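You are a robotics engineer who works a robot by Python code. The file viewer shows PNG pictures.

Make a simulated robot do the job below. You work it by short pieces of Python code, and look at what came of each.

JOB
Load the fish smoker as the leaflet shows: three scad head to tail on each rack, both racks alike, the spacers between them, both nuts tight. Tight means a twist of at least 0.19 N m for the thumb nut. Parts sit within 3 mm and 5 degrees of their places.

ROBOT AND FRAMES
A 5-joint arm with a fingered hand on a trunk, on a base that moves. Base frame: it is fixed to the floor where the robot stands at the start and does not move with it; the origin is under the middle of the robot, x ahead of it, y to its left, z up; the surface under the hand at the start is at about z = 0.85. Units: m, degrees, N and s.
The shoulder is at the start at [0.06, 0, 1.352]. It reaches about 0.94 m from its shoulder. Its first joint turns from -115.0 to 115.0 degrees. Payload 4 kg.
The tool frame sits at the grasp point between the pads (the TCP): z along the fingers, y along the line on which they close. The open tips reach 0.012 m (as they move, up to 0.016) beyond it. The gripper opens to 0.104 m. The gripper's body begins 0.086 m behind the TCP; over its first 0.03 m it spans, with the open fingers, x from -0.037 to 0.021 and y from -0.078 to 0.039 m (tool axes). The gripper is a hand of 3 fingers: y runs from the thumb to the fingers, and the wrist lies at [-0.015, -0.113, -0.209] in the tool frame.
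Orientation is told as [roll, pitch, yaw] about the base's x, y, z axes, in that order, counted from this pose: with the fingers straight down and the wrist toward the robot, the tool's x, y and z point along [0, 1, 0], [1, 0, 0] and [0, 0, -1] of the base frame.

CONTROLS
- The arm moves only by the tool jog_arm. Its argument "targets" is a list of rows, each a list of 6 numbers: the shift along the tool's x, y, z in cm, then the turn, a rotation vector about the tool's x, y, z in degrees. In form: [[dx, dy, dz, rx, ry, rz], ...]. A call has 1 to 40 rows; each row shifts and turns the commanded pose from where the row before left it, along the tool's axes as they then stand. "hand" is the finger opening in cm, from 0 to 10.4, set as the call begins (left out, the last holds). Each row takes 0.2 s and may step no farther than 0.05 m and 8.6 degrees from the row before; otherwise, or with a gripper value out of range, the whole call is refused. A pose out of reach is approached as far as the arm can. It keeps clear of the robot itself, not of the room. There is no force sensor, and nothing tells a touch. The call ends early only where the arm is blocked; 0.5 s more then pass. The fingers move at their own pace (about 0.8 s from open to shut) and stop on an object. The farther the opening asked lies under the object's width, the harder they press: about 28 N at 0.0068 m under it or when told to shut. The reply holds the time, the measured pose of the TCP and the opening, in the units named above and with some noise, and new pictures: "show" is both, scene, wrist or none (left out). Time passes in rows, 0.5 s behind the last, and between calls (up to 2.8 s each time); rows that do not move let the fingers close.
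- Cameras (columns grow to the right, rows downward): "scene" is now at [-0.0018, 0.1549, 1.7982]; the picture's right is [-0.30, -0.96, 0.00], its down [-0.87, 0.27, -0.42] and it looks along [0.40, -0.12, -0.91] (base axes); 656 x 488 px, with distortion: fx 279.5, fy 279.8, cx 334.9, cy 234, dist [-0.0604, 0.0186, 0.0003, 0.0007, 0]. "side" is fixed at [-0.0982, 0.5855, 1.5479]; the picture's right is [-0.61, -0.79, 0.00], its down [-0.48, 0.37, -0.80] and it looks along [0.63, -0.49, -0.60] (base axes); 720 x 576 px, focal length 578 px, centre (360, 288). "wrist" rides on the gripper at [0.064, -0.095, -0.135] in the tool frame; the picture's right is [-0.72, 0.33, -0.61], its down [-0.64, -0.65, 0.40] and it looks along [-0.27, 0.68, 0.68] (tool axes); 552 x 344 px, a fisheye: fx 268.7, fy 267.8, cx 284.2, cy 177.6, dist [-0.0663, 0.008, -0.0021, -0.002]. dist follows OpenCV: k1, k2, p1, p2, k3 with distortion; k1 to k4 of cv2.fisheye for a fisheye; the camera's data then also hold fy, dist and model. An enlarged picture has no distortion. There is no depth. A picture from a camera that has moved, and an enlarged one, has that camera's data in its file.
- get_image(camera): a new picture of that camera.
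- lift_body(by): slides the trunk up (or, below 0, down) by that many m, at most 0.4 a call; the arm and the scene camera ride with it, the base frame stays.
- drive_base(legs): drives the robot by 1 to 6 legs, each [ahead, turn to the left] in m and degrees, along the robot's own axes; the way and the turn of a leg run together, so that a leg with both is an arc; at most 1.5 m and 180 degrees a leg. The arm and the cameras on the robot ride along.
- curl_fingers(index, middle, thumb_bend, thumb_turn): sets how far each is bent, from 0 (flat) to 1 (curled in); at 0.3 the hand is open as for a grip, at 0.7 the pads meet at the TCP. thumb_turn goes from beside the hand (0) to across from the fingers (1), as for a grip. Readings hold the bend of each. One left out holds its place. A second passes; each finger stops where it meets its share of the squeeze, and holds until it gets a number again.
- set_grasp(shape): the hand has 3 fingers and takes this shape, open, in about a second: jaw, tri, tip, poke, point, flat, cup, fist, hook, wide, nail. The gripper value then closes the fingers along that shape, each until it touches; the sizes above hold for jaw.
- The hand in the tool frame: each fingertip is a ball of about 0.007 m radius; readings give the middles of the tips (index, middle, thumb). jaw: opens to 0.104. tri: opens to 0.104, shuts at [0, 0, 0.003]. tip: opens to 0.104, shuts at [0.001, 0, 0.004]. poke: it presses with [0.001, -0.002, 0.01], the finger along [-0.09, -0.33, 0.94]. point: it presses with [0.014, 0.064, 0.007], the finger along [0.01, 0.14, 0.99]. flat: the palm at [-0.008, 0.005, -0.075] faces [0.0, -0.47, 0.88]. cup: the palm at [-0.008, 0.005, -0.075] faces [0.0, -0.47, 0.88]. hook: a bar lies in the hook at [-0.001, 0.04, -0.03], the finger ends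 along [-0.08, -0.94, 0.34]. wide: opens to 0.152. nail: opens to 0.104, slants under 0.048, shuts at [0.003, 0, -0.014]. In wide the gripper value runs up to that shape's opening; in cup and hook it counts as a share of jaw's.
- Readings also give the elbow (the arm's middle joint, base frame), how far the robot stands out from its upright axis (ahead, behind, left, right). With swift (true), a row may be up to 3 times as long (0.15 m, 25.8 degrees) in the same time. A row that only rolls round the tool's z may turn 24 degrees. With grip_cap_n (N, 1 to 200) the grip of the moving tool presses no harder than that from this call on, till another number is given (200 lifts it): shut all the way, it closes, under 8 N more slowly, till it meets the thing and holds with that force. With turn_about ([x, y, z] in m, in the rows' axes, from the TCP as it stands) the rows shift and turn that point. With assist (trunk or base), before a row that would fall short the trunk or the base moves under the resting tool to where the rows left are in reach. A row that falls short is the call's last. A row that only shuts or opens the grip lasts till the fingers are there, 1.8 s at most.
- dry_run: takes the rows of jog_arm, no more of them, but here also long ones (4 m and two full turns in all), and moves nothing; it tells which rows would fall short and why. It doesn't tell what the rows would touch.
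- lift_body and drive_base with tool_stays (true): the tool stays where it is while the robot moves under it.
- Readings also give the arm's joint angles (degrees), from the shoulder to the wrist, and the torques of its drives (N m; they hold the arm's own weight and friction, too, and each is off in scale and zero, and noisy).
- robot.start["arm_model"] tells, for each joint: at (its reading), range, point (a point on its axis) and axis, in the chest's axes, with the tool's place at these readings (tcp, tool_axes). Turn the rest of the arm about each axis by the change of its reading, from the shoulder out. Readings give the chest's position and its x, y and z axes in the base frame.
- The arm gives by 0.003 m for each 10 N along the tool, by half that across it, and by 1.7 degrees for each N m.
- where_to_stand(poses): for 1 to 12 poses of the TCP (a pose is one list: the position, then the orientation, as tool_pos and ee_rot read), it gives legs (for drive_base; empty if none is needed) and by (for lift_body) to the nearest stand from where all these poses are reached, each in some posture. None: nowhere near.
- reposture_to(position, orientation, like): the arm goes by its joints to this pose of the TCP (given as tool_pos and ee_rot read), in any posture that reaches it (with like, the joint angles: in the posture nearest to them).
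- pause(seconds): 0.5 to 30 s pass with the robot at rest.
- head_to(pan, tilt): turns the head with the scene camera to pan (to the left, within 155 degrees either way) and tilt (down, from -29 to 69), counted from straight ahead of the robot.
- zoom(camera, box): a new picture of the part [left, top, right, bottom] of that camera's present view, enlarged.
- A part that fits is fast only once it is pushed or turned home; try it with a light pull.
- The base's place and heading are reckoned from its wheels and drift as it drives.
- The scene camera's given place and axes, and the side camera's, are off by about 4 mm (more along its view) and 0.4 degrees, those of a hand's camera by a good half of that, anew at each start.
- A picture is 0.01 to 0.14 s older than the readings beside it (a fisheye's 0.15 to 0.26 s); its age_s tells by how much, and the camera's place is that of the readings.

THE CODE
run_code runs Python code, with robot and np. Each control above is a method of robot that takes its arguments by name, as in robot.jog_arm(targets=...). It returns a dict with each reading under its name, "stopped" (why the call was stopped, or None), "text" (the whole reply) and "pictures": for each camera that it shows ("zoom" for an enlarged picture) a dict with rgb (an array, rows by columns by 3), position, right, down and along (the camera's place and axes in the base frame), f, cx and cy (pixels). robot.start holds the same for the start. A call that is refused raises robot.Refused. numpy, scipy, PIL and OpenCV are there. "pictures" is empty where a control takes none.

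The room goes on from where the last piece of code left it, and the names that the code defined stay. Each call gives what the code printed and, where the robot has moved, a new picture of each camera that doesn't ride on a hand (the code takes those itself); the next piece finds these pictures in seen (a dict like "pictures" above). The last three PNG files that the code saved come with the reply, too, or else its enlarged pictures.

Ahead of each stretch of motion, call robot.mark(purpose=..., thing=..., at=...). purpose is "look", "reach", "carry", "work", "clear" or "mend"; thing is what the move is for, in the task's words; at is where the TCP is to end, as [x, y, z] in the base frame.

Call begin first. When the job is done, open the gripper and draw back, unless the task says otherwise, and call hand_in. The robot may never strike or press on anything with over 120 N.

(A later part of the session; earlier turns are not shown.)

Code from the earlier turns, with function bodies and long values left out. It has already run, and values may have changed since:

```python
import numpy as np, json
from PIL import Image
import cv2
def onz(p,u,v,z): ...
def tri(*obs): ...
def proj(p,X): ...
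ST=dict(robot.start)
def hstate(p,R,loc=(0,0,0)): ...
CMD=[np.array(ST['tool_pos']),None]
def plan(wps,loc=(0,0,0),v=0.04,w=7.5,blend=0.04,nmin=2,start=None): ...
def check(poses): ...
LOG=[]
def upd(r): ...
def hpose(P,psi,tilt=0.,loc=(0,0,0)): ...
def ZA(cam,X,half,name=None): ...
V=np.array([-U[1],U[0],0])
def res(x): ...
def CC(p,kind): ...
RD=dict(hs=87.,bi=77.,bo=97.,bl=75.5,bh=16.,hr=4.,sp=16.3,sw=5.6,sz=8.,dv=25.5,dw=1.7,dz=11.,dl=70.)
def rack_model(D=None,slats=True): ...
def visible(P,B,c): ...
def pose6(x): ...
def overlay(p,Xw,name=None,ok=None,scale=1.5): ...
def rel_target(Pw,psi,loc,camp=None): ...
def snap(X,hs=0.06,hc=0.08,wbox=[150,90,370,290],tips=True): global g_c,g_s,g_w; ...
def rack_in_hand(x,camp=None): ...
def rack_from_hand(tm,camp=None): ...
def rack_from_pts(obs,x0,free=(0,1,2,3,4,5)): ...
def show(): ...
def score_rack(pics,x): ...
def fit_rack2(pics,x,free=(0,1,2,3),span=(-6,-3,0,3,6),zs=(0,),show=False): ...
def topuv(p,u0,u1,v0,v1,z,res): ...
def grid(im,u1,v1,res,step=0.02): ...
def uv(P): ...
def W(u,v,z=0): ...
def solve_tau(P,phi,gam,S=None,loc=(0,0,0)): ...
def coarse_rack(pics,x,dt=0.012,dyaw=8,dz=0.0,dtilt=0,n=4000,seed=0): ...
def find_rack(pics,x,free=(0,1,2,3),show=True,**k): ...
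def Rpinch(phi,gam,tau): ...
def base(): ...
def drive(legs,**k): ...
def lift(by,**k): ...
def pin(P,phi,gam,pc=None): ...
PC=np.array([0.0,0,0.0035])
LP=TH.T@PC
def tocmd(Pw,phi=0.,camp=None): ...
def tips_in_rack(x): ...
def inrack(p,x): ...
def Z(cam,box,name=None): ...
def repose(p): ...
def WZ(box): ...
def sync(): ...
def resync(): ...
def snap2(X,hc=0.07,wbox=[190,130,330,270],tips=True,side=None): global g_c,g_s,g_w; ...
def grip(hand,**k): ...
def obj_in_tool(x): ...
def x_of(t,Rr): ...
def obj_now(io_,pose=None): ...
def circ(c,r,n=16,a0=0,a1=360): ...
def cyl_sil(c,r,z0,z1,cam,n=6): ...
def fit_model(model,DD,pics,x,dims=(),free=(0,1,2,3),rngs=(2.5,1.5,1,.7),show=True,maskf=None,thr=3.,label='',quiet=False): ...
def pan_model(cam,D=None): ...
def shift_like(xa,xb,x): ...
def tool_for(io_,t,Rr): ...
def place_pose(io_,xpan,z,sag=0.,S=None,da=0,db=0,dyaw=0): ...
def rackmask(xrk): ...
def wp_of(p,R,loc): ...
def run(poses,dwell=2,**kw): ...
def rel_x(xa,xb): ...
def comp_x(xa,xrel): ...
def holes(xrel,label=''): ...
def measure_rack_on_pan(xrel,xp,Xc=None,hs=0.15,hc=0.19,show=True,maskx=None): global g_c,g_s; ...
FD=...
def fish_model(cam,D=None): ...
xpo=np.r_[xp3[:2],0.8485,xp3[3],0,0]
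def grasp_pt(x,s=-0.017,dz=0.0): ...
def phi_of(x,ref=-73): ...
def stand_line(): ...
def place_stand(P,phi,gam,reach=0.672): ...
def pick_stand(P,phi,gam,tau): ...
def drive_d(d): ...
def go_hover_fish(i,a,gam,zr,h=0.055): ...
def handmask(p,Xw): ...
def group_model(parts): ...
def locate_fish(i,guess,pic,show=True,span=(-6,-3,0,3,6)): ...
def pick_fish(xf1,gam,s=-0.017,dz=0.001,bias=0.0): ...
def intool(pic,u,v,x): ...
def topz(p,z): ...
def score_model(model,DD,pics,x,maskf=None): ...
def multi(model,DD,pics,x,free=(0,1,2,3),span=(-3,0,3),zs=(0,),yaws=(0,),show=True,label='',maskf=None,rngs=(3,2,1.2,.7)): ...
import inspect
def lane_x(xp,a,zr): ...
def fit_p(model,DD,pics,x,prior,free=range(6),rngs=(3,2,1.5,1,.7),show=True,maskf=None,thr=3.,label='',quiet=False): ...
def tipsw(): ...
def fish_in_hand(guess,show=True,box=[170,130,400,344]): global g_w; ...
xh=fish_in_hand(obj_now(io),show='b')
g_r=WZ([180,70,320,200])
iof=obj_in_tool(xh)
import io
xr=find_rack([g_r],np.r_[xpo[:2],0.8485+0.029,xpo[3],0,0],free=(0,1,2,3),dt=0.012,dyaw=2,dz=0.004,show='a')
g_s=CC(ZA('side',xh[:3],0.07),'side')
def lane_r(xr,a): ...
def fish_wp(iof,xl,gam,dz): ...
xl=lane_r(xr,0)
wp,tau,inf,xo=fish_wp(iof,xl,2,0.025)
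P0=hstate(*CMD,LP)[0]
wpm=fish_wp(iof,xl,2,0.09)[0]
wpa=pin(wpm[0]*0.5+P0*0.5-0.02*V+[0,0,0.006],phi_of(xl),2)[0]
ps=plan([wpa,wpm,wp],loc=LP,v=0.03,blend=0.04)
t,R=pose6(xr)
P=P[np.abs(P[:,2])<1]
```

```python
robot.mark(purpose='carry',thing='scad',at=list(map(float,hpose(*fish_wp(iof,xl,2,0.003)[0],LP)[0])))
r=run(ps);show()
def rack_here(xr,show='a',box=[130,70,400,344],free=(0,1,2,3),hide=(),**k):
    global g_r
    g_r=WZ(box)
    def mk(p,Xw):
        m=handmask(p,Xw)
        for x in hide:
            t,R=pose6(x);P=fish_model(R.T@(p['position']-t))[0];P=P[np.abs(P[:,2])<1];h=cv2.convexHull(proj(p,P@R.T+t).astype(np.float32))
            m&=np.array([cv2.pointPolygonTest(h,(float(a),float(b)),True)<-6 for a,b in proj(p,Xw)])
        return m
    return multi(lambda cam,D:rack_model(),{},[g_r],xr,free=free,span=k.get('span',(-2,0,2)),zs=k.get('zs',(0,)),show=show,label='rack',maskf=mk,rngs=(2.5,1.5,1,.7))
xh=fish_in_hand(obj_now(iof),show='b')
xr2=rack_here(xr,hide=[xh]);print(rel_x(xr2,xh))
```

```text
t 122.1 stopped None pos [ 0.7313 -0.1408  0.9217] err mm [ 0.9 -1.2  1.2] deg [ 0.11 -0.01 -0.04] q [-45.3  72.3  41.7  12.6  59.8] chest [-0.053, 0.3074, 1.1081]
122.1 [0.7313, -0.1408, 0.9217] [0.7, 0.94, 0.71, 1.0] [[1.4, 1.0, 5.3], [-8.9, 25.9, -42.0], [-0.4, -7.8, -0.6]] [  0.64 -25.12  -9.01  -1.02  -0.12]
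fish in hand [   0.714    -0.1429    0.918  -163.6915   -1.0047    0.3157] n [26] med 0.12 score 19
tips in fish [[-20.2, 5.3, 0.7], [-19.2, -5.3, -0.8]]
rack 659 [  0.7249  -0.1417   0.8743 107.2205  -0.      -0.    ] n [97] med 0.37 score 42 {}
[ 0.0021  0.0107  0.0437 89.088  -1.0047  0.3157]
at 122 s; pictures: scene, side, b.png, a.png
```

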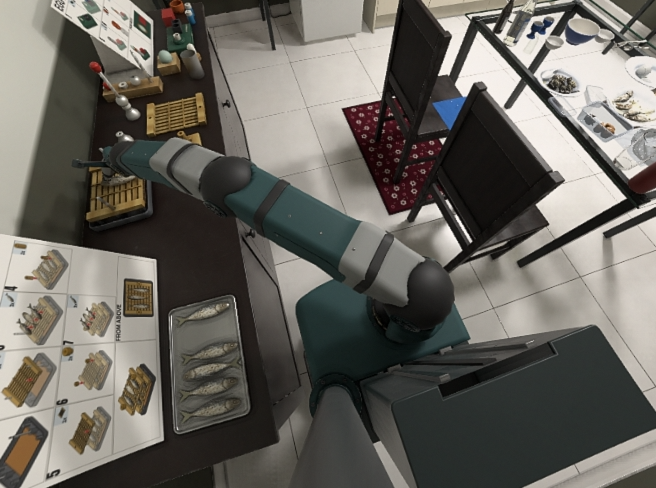

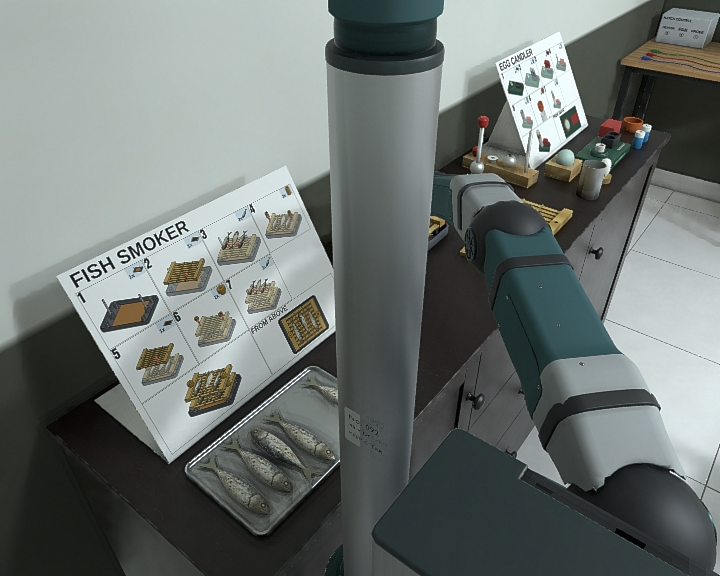

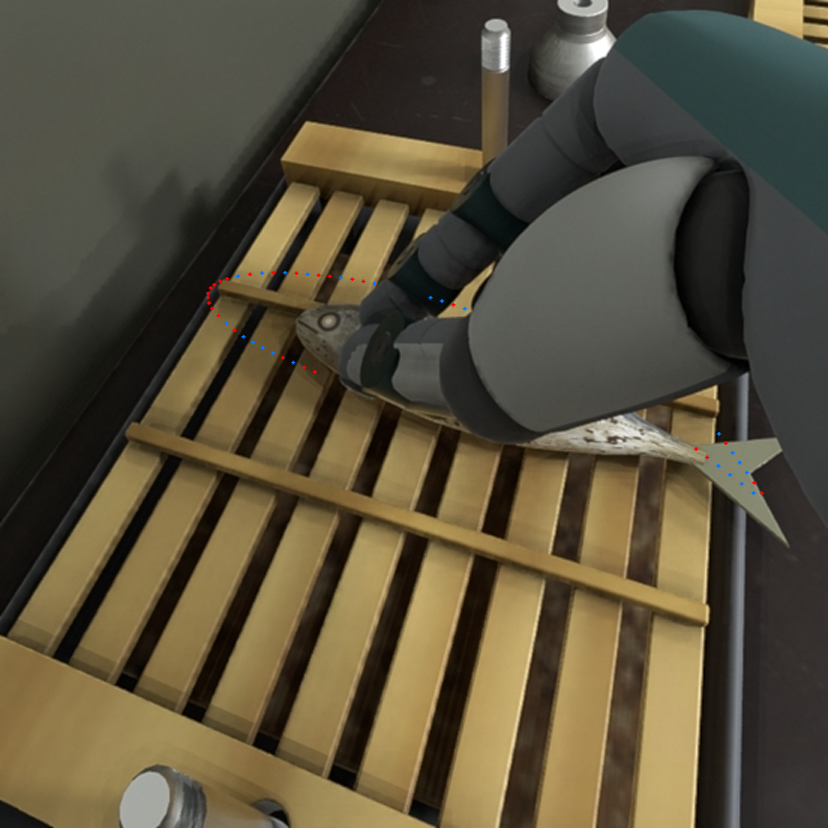

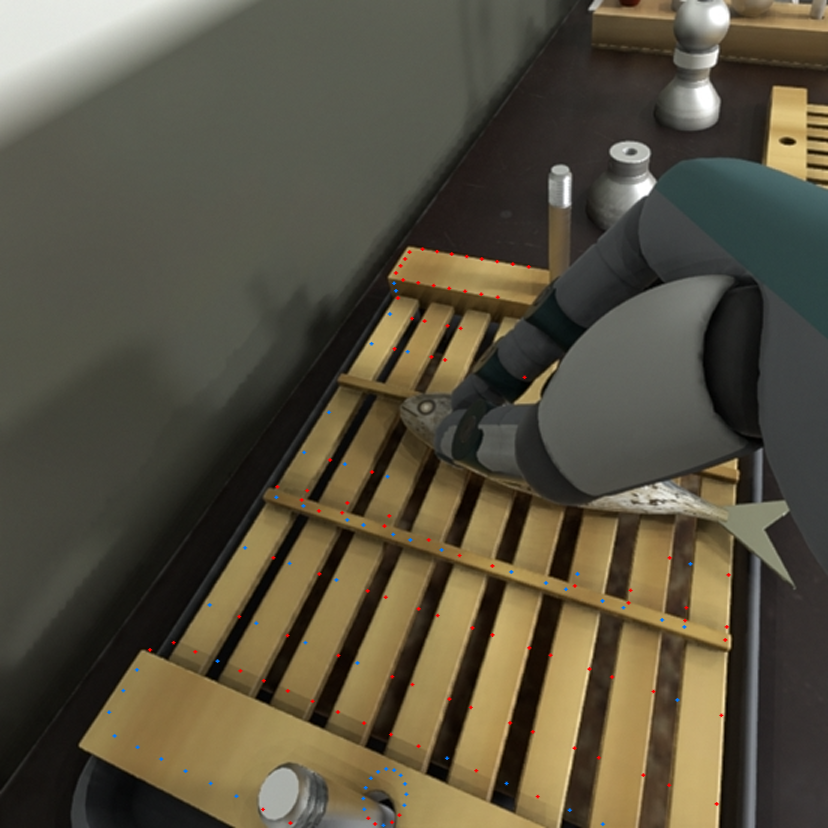

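```python
g_w=WZ([200,160,400,300]);Image.fromarray(g_w['rgb']).save('a.png')
g_c=CC(ZA('scene',xr[:3],0.1),'scene');Image.fromarray(cv2.resize(g_c['rgb'],None,fx=1.5,fy=1.5,interpolation=cv2.INTER_CUBIC)).save('b.png')
g=Z('side',[270,285,340,365]);Image.fromarray(g['rgb']).save('c.png')
print(ST['text'])
```

```text
time_s: 0.0
tool_pos: [0.4015, -0.1984, 1.0206]
ee_rot: [2.7, -28.5, -34.8]
width: 0.1036
shape: jaw
bend: [0.3, 0.3, 0.3, 0.97]
fingertips: [[0.0059, 0.0579, 0.0037], [-0.011, 0.0581, 0.0046], [0.0002, -0.0595, 0.0021]]
joint angles: [32.5, 60.6, 0.0, 145.1, 0.0, -91.3, 2.5]
joint torques: [0.7, -14.68, -0.05, -0.01, 0.18, -1.16, -0.03]
elbow: [0.3255, -0.1671, 1.4846]
trunk travel left (down, up): [-0.865, 0.125]
robot x, y, heading: [-0.0003, -0.0026, 0.1]
stands out: [0.46, 0.286, 0.326, 0.326]
chest position: [-0.0001, -0.0001, 1.3521]
chest axes: [[1.0, 0.0, 0.0], [0.0, 1.0, 0.0], [0.0, 0.0, 1.0]]
head pan, tilt: [-17.2, 65.3]
at 122 s; pictures: a.png, b.png, c.png
```

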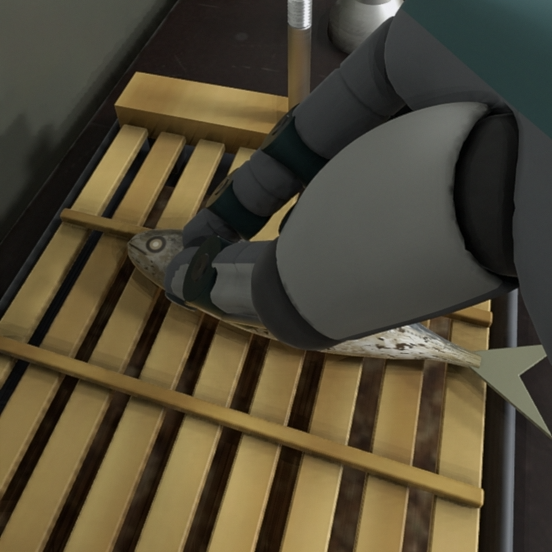

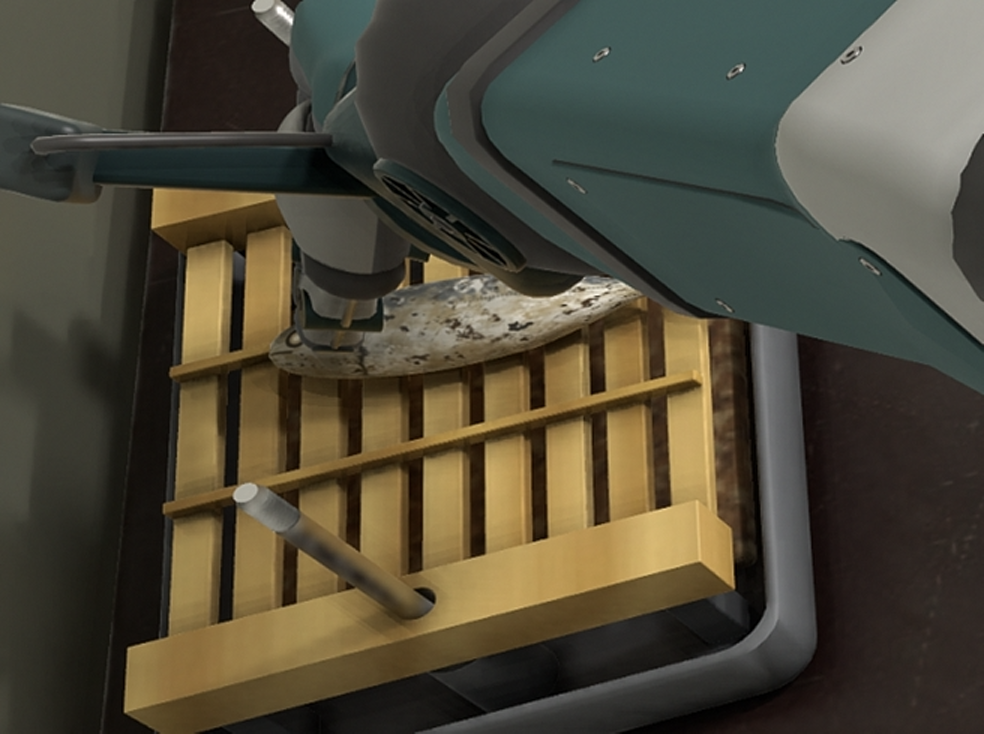

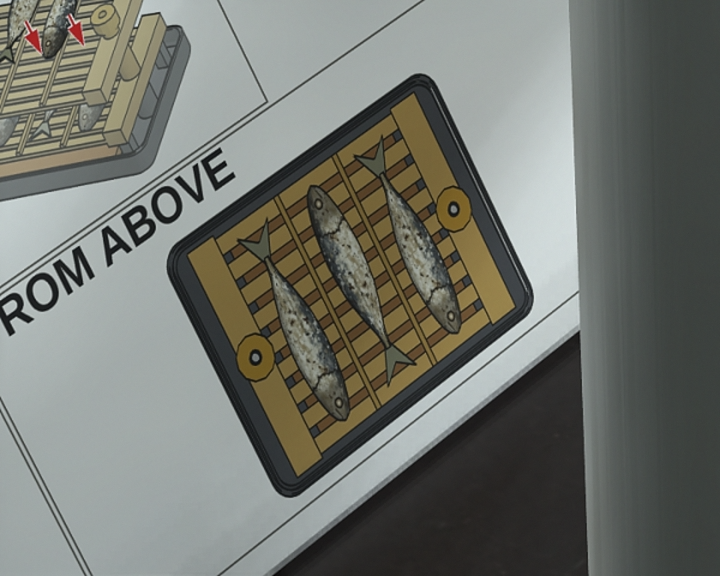

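```python
g_r=WZ([130,70,400,344])
xx=coarse_rack([g_r],xr,dt=0.008,dyaw=1.5,dz=0.004);print(xx)
xf_g=comp_x(xx,np.array([-0.015,0.02,0.015,90,0,0]))
xr2=rack_here(xx,hide=[xf_g],span=(-1.5,0,1.5))
g_c=CC(ZA('scene',xr[:3],0.11),'scene')
xrc=find_rack([g_c],xr2,free=(0,1,2,3),dt=0.008,dyaw=1,dz=0.004,show=False)
qw,qc=inrack(g_r,xr2),inrack(g_c,xrc)
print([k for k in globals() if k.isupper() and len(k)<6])
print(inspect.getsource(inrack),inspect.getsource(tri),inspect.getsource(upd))
Image.fromarray(g_r['rgb']).save('b.png');Image.fromarray(g_c['rgb']).save('c.png');print(g_r['rgb'].shape,g_c['rgb'].shape)
```

```text
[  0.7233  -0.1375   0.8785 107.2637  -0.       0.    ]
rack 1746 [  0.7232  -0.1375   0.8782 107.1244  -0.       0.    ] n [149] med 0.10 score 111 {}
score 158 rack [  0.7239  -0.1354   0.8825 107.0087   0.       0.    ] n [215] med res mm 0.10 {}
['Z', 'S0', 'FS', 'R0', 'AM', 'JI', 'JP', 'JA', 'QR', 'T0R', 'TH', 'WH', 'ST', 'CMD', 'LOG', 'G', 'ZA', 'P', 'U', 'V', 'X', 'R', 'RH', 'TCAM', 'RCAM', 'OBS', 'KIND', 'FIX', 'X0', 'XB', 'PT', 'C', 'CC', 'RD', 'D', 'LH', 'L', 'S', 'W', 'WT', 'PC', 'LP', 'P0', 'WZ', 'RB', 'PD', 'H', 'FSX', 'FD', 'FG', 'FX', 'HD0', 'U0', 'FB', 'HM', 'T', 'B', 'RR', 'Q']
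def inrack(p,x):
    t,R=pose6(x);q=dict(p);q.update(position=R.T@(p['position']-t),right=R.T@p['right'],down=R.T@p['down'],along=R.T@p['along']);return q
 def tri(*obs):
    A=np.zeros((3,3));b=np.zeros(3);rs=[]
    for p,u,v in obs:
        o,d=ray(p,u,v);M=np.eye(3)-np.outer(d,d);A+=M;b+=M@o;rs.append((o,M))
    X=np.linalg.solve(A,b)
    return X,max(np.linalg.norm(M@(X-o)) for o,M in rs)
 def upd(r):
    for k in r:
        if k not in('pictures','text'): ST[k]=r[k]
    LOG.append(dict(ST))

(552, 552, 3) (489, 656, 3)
at 122 s; pictures: a.png, b.png, c.png
```

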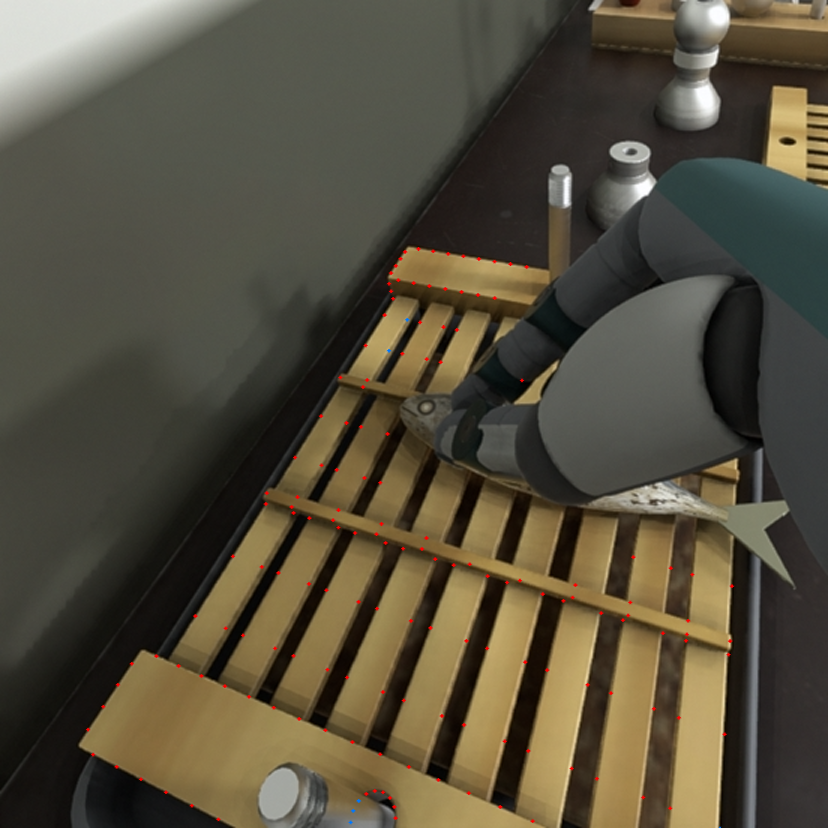

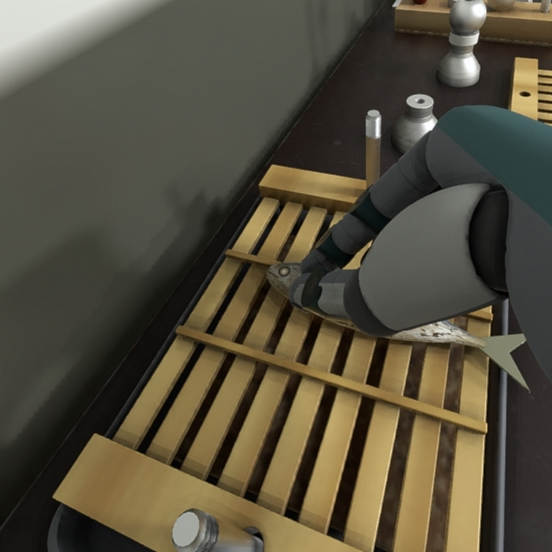

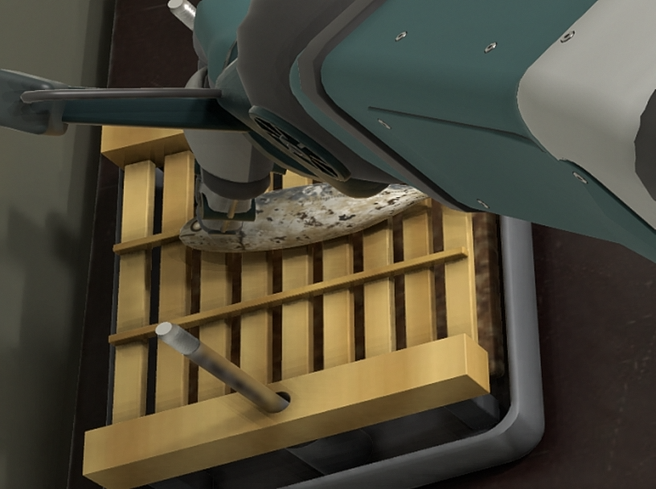

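```python
print('nose',onz(qw,268,272,0.015) if True else 0)
a=onz(qw,268,272,0.016);b=onz(qw,510,355,0.016);print(a,b,np.linalg.norm(a-b))
x0=np.r_[(a*0.55+b*0.45)[:2],0.016,np.degrees(np.arctan2(*(b-a)[1::-1])),0,0];print(x0,FD)
hm0=handmask
def mk(p,Xw):
    q=proj(p,Xw)
    if p['rgb'].shape[0]==552: return ((q[:,0]<295)|((q[:,0]>400)&(q[:,1]>322)&(q[:,0]<545)))
    return (q[:,1]>232)|(q[:,0]<196)|((q[:,0]>380)&(q[:,1]>200)&(q[:,0]<425))|((q[:,0]>275)&(q[:,0]<330))
xfr=multi(fish_model,FD,[qw,qc],x0,free=range(6),span=(-3,0,3),maskf=mk,label='fish on rack')
for l in LOG:
    if l['shape']=='tip': print(l['time_s'],l['width'],np.round(1000*np.array(l['fingertips'])[[0,2]],1).tolist(),l['bend'])
```

```text
nose [-0.0153 -0.0406  0.015 ]
[-0.0147 -0.0401  0.016 ] [-0.0044  0.08    0.016 ] 0.12050421793370647
[-0.0101  0.0139  0.016  85.0813  0.      0.    ] {'k': 0.6, 'w2': 6.0, 'w3': 9.8, 'w4': 11.7, 'w5': 13.0, 'w6': 13.4, 'w7': 13.2, 'w8': 12.4, 'w9': 10.8, 'w10': 8.1, 'w11': 5.3, 'w12': 2.8, 'tx': 67.8, 'ty': 14.1, 'tn': 56.3, 'n0': -66.0}
fish on rack 452 [-0.0077  0.0144  0.0162 85.1936 -5.7394 -0.0436] n [50, 35] med 0.32 score 39 {}
51.5 0.0939 [[0.7, 54.6, 4.6], [1.4, -57.4, 1.9]] [0.32, 0.92, 0.36, 0.98]
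58.7 0.0287 [[-0.2, 22.7, 3.9], [-0.2, -23.7, 2.9]] [0.57, 0.93, 0.58, 1.0]
59.9 0.029 [[-0.2, 22.7, 3.9], [-0.2, -23.7, 2.9]] [0.57, 0.93, 0.58, 1.0]
61.0 0.0312 [[-0.2, 22.7, 3.9], [3.3, -23.2, 2.9]] [0.57, 0.93, 0.57, 1.0]
61.7 0.0298 [[-0.2, 22.7, 3.9], [0.7, -23.5, 3.8]] [0.57, 0.93, 0.58, 1.0]
62.6 0.019 [[0.1, 18.1, 4.2], [3.2, -17.4, 3.5]] [0.61, 0.93, 0.64, 1.0]
64.7 0.0167 [[0.6, 16.0, 4.5], [0.9, -16.0, 2.6]] [0.63, 1.0, 0.64, 1.0]
66.4 0.0169 [[0.6, 16.0, 4.5], [1.6, -14.9, 3.3]] [0.63, 1.0, 0.64, 1.0]
67.9 0.0169 [[0.9, 14.9, 3.0], [3.5, -15.1, 3.0]] [0.64, 1.0, 0.64, 1.0]
70.6 0.0169 [[0.9, 14.9, 3.0], [3.5, -15.1, 3.0]] [0.64, 1.0, 0.64, 1.0]
71.8 0.0169 [[0.9, 14.9, 3.0], [3.5, -15.1, 3.0]] [0.64, 1.0, 0.64, 1.0]
73.5 0.0169 [[0.9, 14.9, 3.0], [3.5, -15.1, 3.0]] [0.64, 1.0, 0.64, 1.0]
75.4 0.0166 [[0.9, 14.9, 3.0], [3.5, -15.1, 3.0]] [0.64, 1.0, 0.64, 1.0]
76.7 0.0387 [[0.9, 24.1, 4.1], [1.5, -26.7, 2.9]] [0.57, 0.94, 0.54, 1.0]
79.5 0.0361 [[0.9, 24.1, 4.1], [-0.3, -24.6, 2.9]] [0.57, 0.93, 0.57, 1.0]
81.8 0.0315 [[-0.1, 22.6, 4.2], [0.3, -23.9, 3.0]] [0.57, 0.93, 0.57, 1.0]
84.6 0.0315 [[-0.1, 22.6, 4.2], [0.3, -23.9, 3.0]] [0.57, 0.93, 0.57, 1.0]
86.3 0.0328 [[-0.2, 21.5, 3.1], [1.3, -23.1, 3.0]] [0.59, 0.93, 0.57, 1.0]
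87.0 0.016 [[-0.2, 17.6, 4.7], [2.1, -20.2, 4.8]] [0.6, 0.93, 0.63, 1.0]
89.1 0.0 [[2.7, 2.9, 4.0], [-0.9, -6.7, 2.9]] [0.7, 0.96, 0.7, 1.0]
94.9 0.0933 [[-0.5, 56.6, 2.5], [-0.1, -58.1, 1.7]] [0.33, 0.93, 0.33, 0.98]
103.2 0.0386 [[-0.4, 27.1, 4.2], [-0.2, -28.3, 3.3]] [0.54, 0.93, 0.55, 1.0]
105.1 0.0332 [[-0.6, 23.8, 4.1], [0.5, -24.8, 2.9]] [0.57, 0.93, 0.58, 1.0]
105.8 0.024 [[0.4, 22.1, 4.7], [-0.5, -17.6, 2.9]] [0.58, 0.93, 0.61, 1.0]
107.5 0.0237 [[-0.5, 19.5, 4.1], [-0.5, -17.6, 2.9]] [0.6, 0.97, 0.62, 1.0]
108.9 0.0237 [[-0.5, 19.5, 4.1], [-0.5, -17.6, 2.9]] [0.6, 0.97, 0.62, 1.0]
118.8 0.0237 [[-0.5, 19.5, 4.1], [-0.5, -17.6, 2.9]] [0.6, 0.97, 0.62, 1.0]
122.1 0.0 [[1.4, 4.0, 3.6], [-0.4, -6.6, 4.2]] [0.7, 0.94, 0.71, 1.0]
at 122 s; pictures: a.png, b.png
```

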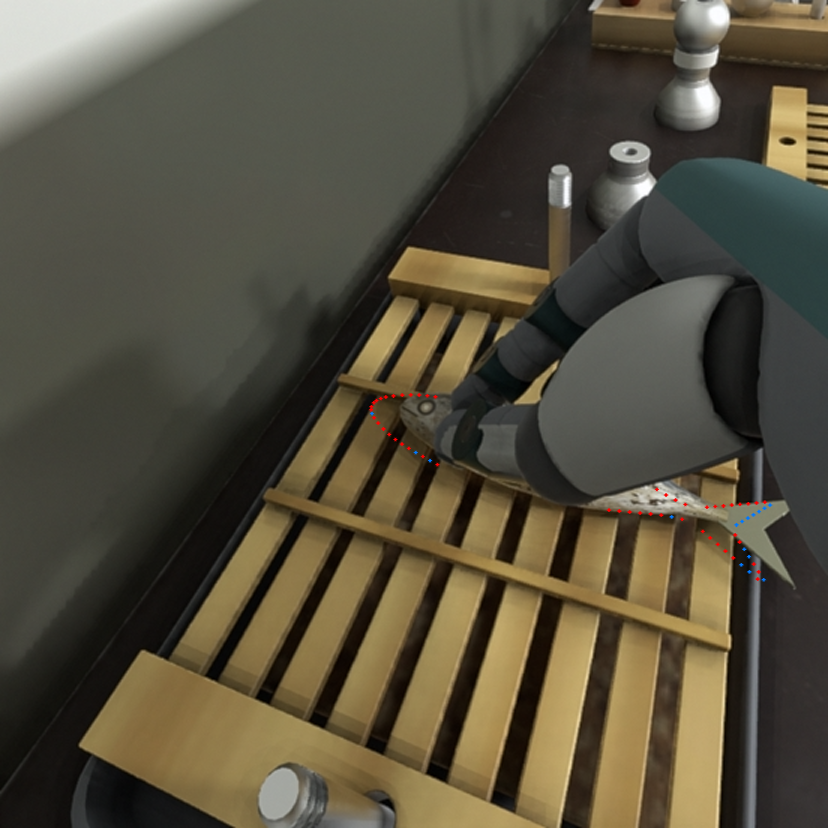

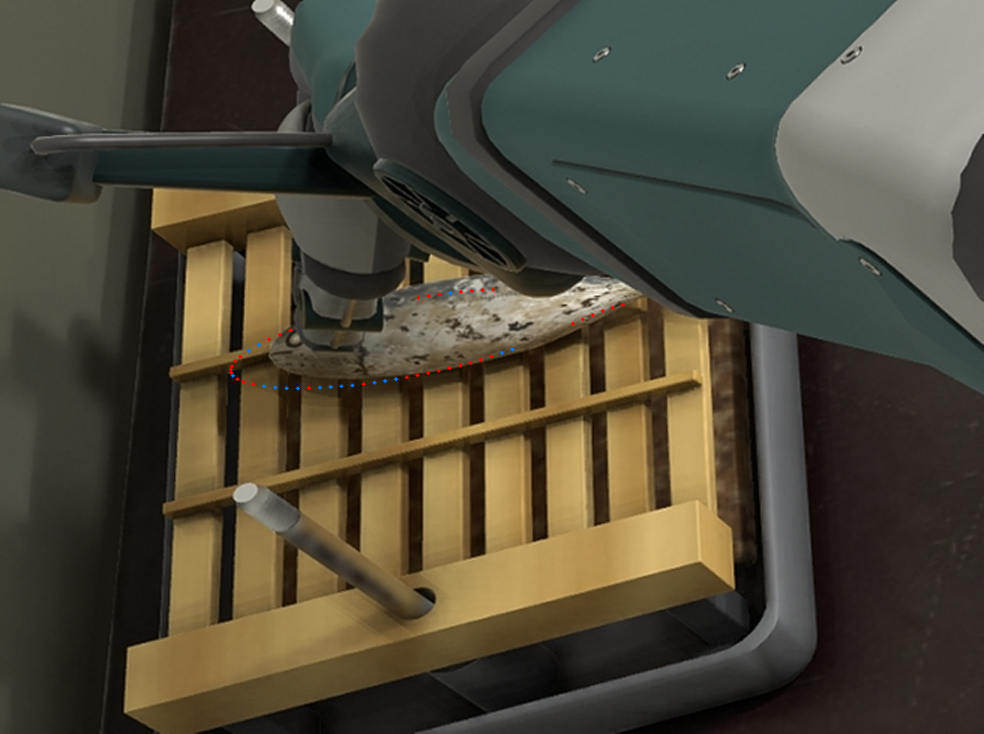

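```python
d_=(b-a)/np.linalg.norm(b-a);x0=np.r_[a+0.066*d_,np.degrees(np.arctan2(d_[1],d_[0])),0,0]
xfr=multi(fish_model,FD,[qw,qc],x0,free=range(6),span=(-1.5,0,1.5),zs=(-2,0),maskf=mk,label='fish on rack',rngs=(2,1.2,.7))
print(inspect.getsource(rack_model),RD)
```

```text
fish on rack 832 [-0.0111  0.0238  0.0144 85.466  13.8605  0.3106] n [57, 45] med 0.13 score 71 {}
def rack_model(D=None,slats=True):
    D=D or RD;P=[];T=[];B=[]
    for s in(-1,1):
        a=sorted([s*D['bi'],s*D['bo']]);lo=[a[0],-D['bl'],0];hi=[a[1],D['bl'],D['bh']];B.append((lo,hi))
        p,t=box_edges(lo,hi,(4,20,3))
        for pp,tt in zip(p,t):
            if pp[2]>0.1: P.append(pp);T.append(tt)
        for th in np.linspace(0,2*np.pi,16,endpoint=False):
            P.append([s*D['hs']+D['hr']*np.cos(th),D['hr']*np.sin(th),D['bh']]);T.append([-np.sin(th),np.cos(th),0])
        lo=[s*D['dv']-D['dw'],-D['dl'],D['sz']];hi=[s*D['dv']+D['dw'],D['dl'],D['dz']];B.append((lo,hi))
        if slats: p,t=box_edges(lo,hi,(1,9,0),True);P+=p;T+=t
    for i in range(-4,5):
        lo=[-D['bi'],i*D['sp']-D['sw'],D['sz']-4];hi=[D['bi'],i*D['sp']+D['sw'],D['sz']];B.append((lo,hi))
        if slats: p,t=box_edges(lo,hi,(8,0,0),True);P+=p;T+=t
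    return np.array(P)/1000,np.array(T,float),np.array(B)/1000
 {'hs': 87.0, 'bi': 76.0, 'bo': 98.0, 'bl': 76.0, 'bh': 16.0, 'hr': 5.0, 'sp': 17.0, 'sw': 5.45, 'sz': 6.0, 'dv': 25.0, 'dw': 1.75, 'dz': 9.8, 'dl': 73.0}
at 122 s; pictures: a.png, b.png
```

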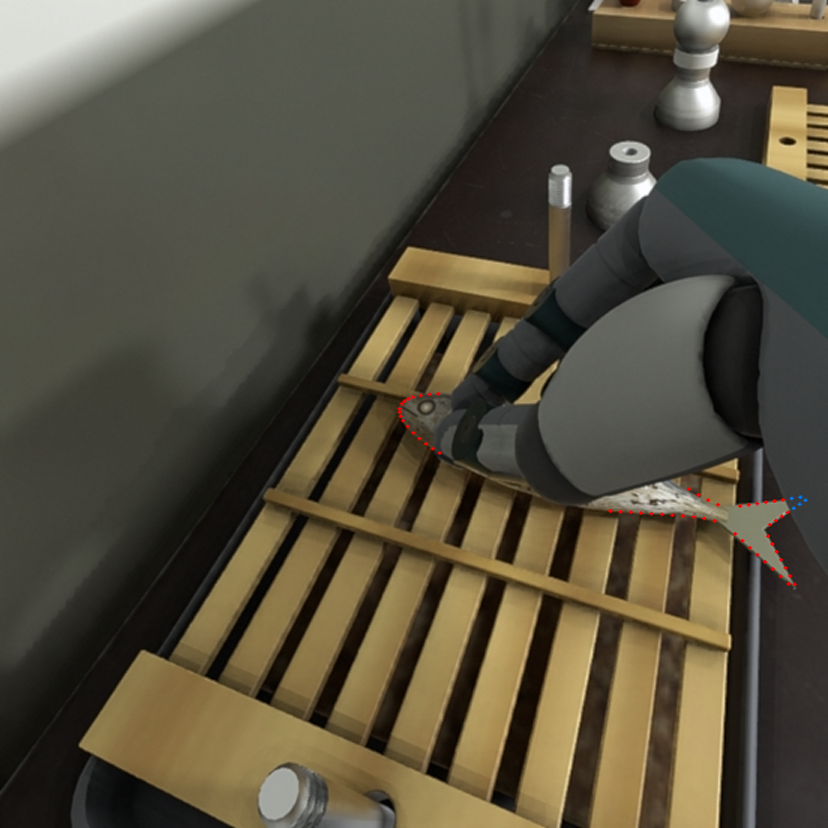

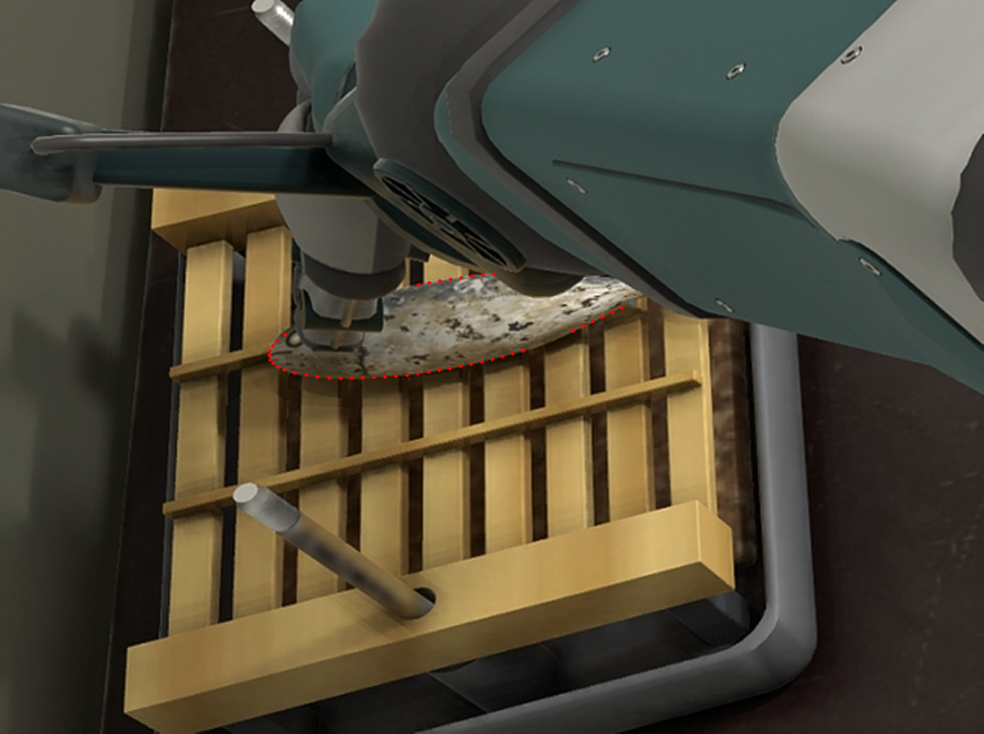

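```python
import time
def sim2(N,x0,hand,muf,mus,Fc,T,dt=2e-4,rec=50,div=True,rb=6.5e-3,vc=0.04,EA=13.4e-3,EB=8e-3):
    """2D: y to the left (a), z up from rack bottom. hand(t)->(yc,zc,gam,open half gap of ball centres). fingers: 0 index (right), 1 thumb (left)"""
    m=0.027;I=m*(EA**2+EB**2)/4;k=2500.;c=5.
    y,z,th=[np.zeros(N)+v for v in x0];vy=np.zeros(N);vz=np.zeros(N);w=np.zeros(N)
    yc,zc,g,op=hand(0);s=np.zeros((2,N))+op
    corners=[(-.02325,.0098),(-.02675,.0098),(.02325,.0098),(.02675,.0098)] if div else []
    nc=3+len(corners);ft=np.zeros((nc,N));out=[];prev=None;Fi=np.zeros((2,N))
    def closest(py,pz):
        cs,sn=np.cos(th),np.sin(th);u=(py-y)*cs+(pz-z)*sn;v=-(py-y)*sn+(pz-z)*cs;au,av=np.abs(u),np.abs(v);tx=np.full(N,.707);ty=np.full(N,.707)
        for _ in range(3):
            ex=(EA**2-EB**2)*tx**3/EA;ey=(EB**2-EA**2)*ty**3/EB;r=np.hypot(EA*tx-ex,EB*ty-ey);q=np.hypot(au-ex,av-ey)+1e-12
            tx=np.clip(((au-ex)*r/q+ex)/EA,0,1);ty=np.clip(((av-ey)*r/q+ey)/EB,0,1);t=np.hypot(tx,ty);tx/=t;ty/=t
        cu,cv=np.sign(u)*EA*tx,np.sign(v)*EB*ty;nu,nv=cu/EA**2,cv/EB**2;l=np.hypot(nu,nv)+1e-12;nu/=l;nv/=l
        return cu*cs-cv*sn,cu*sn+cv*cs,-(nu*cs-nv*sn),-(nu*sn+nv*cs),(u-cu)*nu+(v-cv)*nv
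    for it in range(int(T/dt)):
        yc,zc,g,op=hand(it*dt);dy,dz=np.cos(g),np.sin(g)
        for i in(0,1):
            wait=np.where((Fi[i]>1.)&(Fi[1-i]<0.5),0,1)
            s[i]+=np.where(op>s[i],np.minimum(op-s[i],2*vc*dt),-np.minimum(s[i]-op,vc*dt*np.clip((1-Fi[i]/Fc)*3,0,1)*wait))
        pos=[(yc-s[0]*dy,zc-s[0]*dz),(yc+s[1]*dy,zc+s[1]*dz)];prev=prev or pos
        Fy=np.zeros(N);Fz=np.zeros(N)-m*9.81;M=np.zeros(N)
        for j in range(nc):
            if j<2: ry,rz,ny,nz,d=closest(*pos[j]);pen=rb-d;oy,oz=(pos[j][0]-prev[j][0])/dt,(pos[j][1]-prev[j][1])/dt;mu=muf
            elif j==2:
                cs,sn=np.cos(th),np.sin(th);h=np.hypot(EA*sn,EB*cs);ry=-(EA**2-EB**2)*sn*cs/h;rz=-h;ny,nz=0.,1.;pen=.006-(z-h);oy=oz=0;mu=mus
            else: ry,rz,ny,nz,d=closest(*corners[j-3]);pen=-d;oy=oz=0;mu=mus
            kk=k if j<2 else 4*k
            uy,uz=vy-w*rz-oy,vz+w*ry-oz;fn=np.where(pen>0,np.maximum(0,kk*pen-2*c*(uy*ny+uz*nz)),0);vt=-uy*nz+uz*ny
            ft[j]=np.clip(ft[j]-k*vt*dt,-mu*fn,mu*fn);f=np.clip(ft[j]-c*vt,-mu*fn,mu*fn)
            fy,fz=fn*ny-f*nz,fn*nz+f*ny;Fy+=fy;Fz+=fz;M+=ry*fz-rz*fy
            if j<2: Fi[j]+=0.1*((1 if j==0 else -1)*(fy*dy+fz*dz)-Fi[j])
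        prev=pos;vy+=Fy/m*dt;vz+=Fz/m*dt;w+=(M-2e-5*w)/I*dt;y+=vy*dt;z+=vz*dt;th+=w*dt
        if it%rec==0: out.append(np.stack([y*1e3,z*1e3,np.degrees(th),s[0]*1e3,s[1]*1e3,Fi[0],Fi[1]]))
    return np.array(out)
import itertools
# flat floor, index low (centre 9.5 over slats), thumb higher by dh, plain closing
MF=[.25,.35,.5,.9];MS=[.3,.6];DH=[3,5,7,9,11];IZ=[7,9.5]
C_=np.array(list(itertools.product(IZ,DH,MS,MF)));N=len(C_)
g_=np.arcsin(C_[:,1]/36);zc_=.006+C_[:,0]/1e3+C_[:,1]/2e3
t0=time.time()
o=sim2(N,(0,.014,0),lambda t:(0*g_,zc_,g_,np.full(N,.022 if t<.01 else .004)),C_[:,3],C_[:,2],8.,0.8,div=False)
print(time.time()-t0)
print(np.round(o[-1,2]).reshape(len(IZ)*len(DH),-1).astype(int))
```

```text
1.2534825801849365
[[ -1  -1  -1  -1  -1  -1  -1  -1]
 [186  -4  -1  -1 -85  -5  -2  -1]
 [-70 -12  -7  -2   1 -25 -11  -2]
 [-30 -18 -14  -3 -31 -20 -17  -3]
 [-25 -20 -16  -7 -28 -25 -23  -6]
 [ -8  -5  -1  -1  -9  -6  -1  -1]
 [-13 -10  -6  -1 -17 -14  -6  -2]
 [-18 -14  -9  -2 -23 -21  -9  -3]
 [-20 -16 -12  -7 -28 -26 -12  -7]
 [-22 -18 -14 -10 -32 -31 -15 -10]]
at 122 s; pictures: none, as the robot has not moved
```

```python
MF=[.25,.35,.5,.9];MS=[.3,.6];DH=[5,7,9,11,13,15,17];IZ=[9.5]
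C_=np.array(list(itertools.product(IZ,DH,MS,MF)));N=len(C_)
g_=np.arcsin(C_[:,1]/36);zc_=.006+C_[:,0]/1e3+C_[:,1]/2e3
for vl,Fc in((0.015,6.),(0.04,6.),(0.015,20.)):
    o=sim2(N,(0,.014,0),lambda t:(0*g_,zc_+np.clip((t-.5)*vl,0,.016),g_,np.full(N,.022 if t<.01 else .004)),C_[:,3],C_[:,2],Fc,1.8,div=False)
    print(vl,Fc);print(np.hstack([np.round(o[-1,2]).reshape(len(DH),-1),np.round(o[-1,1]).reshape(len(DH),-1),np.round(np.degrees(g_)).reshape(len(DH),-1)[:,:1]]).astype(int))
```

```text
0.015 6.0
[[  0   0   0  -1  -1  -2   4  -1  14  14  14  30  14  14  14  30   8]
 [  0   0   0  -1   1   1  -2   5  14  14  14  14  14  14  14  14  11]
 [  0   0   0   1  -1   1  -1   1  14  14  14  14  14  14  14  14  14]
 [  0   0   0  -1  -1   2   1   0  14  14  14  14  14  14  14  14  18]
 [  0   0   0   0  -1   3   0  -1  14  14  14  14  14  14  14  14  21]
 [  0   0   0   0  -1 -11   0   1  14  14  14  14  14  14  14  14  25]
 [  0   0   0   0  -3   8   0   0  14  14  14  14  14  14  14  14  28]]
0.04 6.0
[[ 0  0  0 -1  1  0 -1 -1 14 14 14 30 14 14 14 30  8]
 [ 0  0 -1  1  0  3  0  3 14 14 14 14 14 14 14 14 11]
 [ 0  0  0  0  3  3  1  0 14 14 14 14 14 14 14 14 14]
 [ 0  0  0  0  3  3  0 -2 14 14 14 14 14 14 14 14 18]
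 [ 0  0  0  0  3  3 -1  1 14 14 14 14 14 14 14 14 21]
 [ 0  0  0  0  2  2 -1  0 14 14 14 14 14 14 14 14 25]
 [ 0  0  0  0  0  0  0 -1 14 14 14 14 14 14 14 14 28]]
0.015 20.0
[[   0    0    0    0   -1   -1   -1    4   14   14   14   14   14   14   14   14    8]
 [-178    0    0    0    1   -1   -2   -2   14   14   14   14   14   14   14   14   11]
 [   1    0    0    0    1    1    2   -1   14   14   14   14   14   14   14   14   14]
 [   0    0    0    0   -1    0   -1    1   14   14   14   14   14   14   14   14   18]
 [   0    0    0    0    0    0    0    0   14   14   14   14   14   14   14   14   21]
 [   0    0    0    0    0    0    0    0   14   14   14   14   14   14   14   14   25]
 [   0    0    0    0    0    0    0    0   14   14   14   14   14   14   14   14   28]]
at 122 s; pictures: none, as the robot has not moved
```

```python
def zmin(y,side):
    """lowest ball centre (mm) at lane coordinate y; side -1 index, +1 thumb (nail on the outer side)"""
    z=np.full_like(y,15.3,dtype=float)
    for d0 in(-25,25):
        dx=np.maximum(np.abs(y-d0)-1.75,0);z=np.maximum(z,np.where(dx<7,9.8+np.sqrt(np.maximum(49-dx**2,0)),0))
        dn=np.maximum(np.abs(y+side*3-d0)-1.75,0);z=np.maximum(z,19.1-np.maximum(dn-1.5,0)*2.5)
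    return z
def traj(Pm,err,TK):
    """Pm: N x (1+3K): gamma, then index y, index z, centre distance per key"""
    g=np.radians(Pm[:,0]);K=Pm[:,1:].reshape(len(Pm),-1,3)
    def hand(t):
        i=min(int(t/TK),K.shape[1]-2);f=min(t/TK-i,1);k=K[:,i]*(1-f)+K[:,i+1]*f
        iy=k[:,0]+err[:,0];iz=k[:,1]+err[:,1];h=k[:,2]/2
        iz=iz+np.maximum(0,np.maximum(zmin(iy,-1)-iz,zmin(iy+2*h*np.cos(g),1)-iz-2*h*np.sin(g)))
        return (iy+h*np.cos(g))/1e3,(iz+h*np.sin(g))/1e3,g,h/1e3
    return hand
VAR=np.array([[.3,.3,0,0],[.3,.7,1,1],[.5,.5,-1,1],[.5,.3,1,-1],[.9,.7,-1,-1],[.9,.9,0,1]])
def evalP(Pm,VAR=VAR,TK=0.3,Fc=15.):
    n=len(Pm);v=len(VAR);PP=np.repeat(Pm,v,0);VV=np.tile(VAR,(n,1));K=(Pm.shape[1]-1)//3
    o=sim2(n*v,(-.0125,.0146,np.radians(-14)),traj(PP,VV[:,2:],TK),VV[:,0],VV[:,1],Fc,TK*(K-1)+0.1,dt=3e-4,rec=40,vc=0.1)
    return o.reshape(len(o),7,n,v)
rng=np.random.default_rng(0)
mu_=np.array([12,-35,16,50,-32,16,38,-28,20,32,-20,22,28.]);sd=np.array([8,1.5,1.5,2,4,3,3,7,4,4,10,5,4.])
t0=time.time()
for gen in range(9):
    Pm=mu_+sd*rng.standard_normal((260,len(mu_)));Pm[:,0]=np.clip(Pm[:,0],-10,28);Pm[:,1]=np.minimum(Pm[:,1],-34);Pm[:,3]=np.maximum(Pm[:,3],49)
    o=evalP(Pm);th=np.abs(o[-6:,2]).mean(0);sc=(np.minimum(th,100)).mean(1)+0.3*np.minimum(th,100).min(1)-0.3*np.maximum(o[:,5:7].max((0,1)).max(1)-15,0)
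    el=np.argsort(-sc)[:26];mu_=Pm[el].mean(0);sd=0.4*sd+0.7*Pm[el].std(0)
    print(gen,round(time.time()-t0),round(sc[el[0]]),np.round(o[-1,2,el[0]]),np.round(Pm[el[0]],0))
    if time.time()-t0>100: break
```

```text
0 8 105 [ -80. -171. -164.  -54. -157. -155.] [  2. -37.  13.  49. -44.  13.  42. -30.  23.  30.  -2.  23.  26.]
1 17 130 [-111. -113. -112. -112. -109. -105.] [  5. -36.  18.  52. -28.  14.  34. -29.  15.  32.  -0.  10.  30.]
2 27 130 [-106. -113. -119. -107. -125. -107.] [  7. -35.  16.  53. -43.   8.  41. -39.  15.  39.   4.   0.  30.]
3 36 130 [-152. -155. -143. -143. -144. -213.] [  2. -39.  17.  52. -46.  12.  39. -35.  17.  36.  12.  17.  38.]
4 46 130 [-136. -130. -113. -111. -132. -127.] [ 15. -37.  12.  49. -57.   9.  42. -12.  17.  27.   7.  15.  36.]
5 56 130 [-144. -135. -133. -138. -140. -145.] [  4. -38.  15.  54. -49.  19.  40. -43.  11.  32.   3.   5.  36.]
6 66 130 [-143. -128. -130. -100. -133. -137.] [ -2. -35.  18.  53. -35.  17.  35. -24.   7.  33.  13.   6.  33.]
7 76 130 [-147. -170. -155. -149. -164. -172.] [  2. -37.  23.  53. -40.  17.  37. -35.   6.  36.   4.  23.  37.]
8 86 130 [-211. -155. -154. -200. -184. -196.] [  5. -39.  11.  53. -44.  24.  34. -17.   9.  33.  13.  28.  37.]
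at 122 s; pictures: none, as the robot has not moved
```

```python
def strip(Pm,var,TK,name,n=16,Fc=15.):
    Pm=np.array(Pm,float)[None];o=evalP(Pm,np.array([var]),TK,Fc)[:,:,0,0];h=traj(Pm,np.array([var[2:]]),TK)
    S_=4;im=np.full((200*4,440*4,3),255,np.uint8)
    for j,i in enumerate(np.linspace(0,len(o)-1,n).astype(int)):
        ox,oy=440*(j%4)+200,200*(j//4)+190;q=lambda y,z:(int(ox-y*S_),int(oy-z*S_))
        yc,zc,g,_=[float(np.ravel(a)[0]) for a in h(i*40*3e-4)];y,z,th,s0,s1,F0,F1=o[i]
        cv2.line(im,q(48,6),q(-58,6),(0,0,0),1)
        for d0 in(-25,25): cv2.rectangle(im,q(d0+1.75,9.8),q(d0-1.75,6),(150,100,0),-1)
        cv2.ellipse(im,q(y,z),(int(13.4*S_),8*S_),th,0,360,(0,0,200),2);cv2.line(im,q(y,z),q(y-8*np.sin(np.radians(th)),z+8*np.cos(np.radians(th))),(0,0,200),2)
        for s,c in((-s0,(200,0,0)),(s1,(0,150,0))): cv2.circle(im,q(yc*1e3+s*np.cos(g),zc*1e3+s*np.sin(g)),7*S_,c,2)
        cv2.putText(im,'%.2fs th%.0f F%.0f %.0f'%(i*.012,th,F0,F1),(ox-190,oy-165),0,.7,(0,0,0),1)
    Image.fromarray(im).resize((1320,600)).save(name)
print(np.round(mu_,1),np.round(sd,1))
cands=np.array([mu_,[5,-36,18,52,-28,14,34,-29,15,32,0,10,30],[2,-37,23,53,-40,17,37,-35,6,36,4,23,37]])
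o=evalP(cands,TK=0.9);print(np.round(o[-1,2]),np.round(o[-1,0]))
strip(cands[0],[.35,.5,0,0],0.6,'a.png');strip(cands[1],[.35,.5,0,0],0.6,'b.png')
```

```text
[  2.2 -36.5  14.8  52.1 -45.7  16.8  33.  -27.6   7.3  31.9  10.6  18.7  38.4] [ 6.7  1.9  3.3  2.6  7.9  5.1  4.2 19.1  6.   3.3 12.1 11.1  3.6]
[[-162. -166. -159. -161. -142. -161.]
 [-112. -114.  -66.  -68.  -14.  -10.]
 [ -99. -170. -169. -128. -138. -139.]] [[30. 31. 29. 31. 26. 24.]
 [15. 16. 13. 15. 13. 14.]
 [19. 14. 14. 20. 19. 20.]]
at 122 s; pictures: a.png, b.png
```

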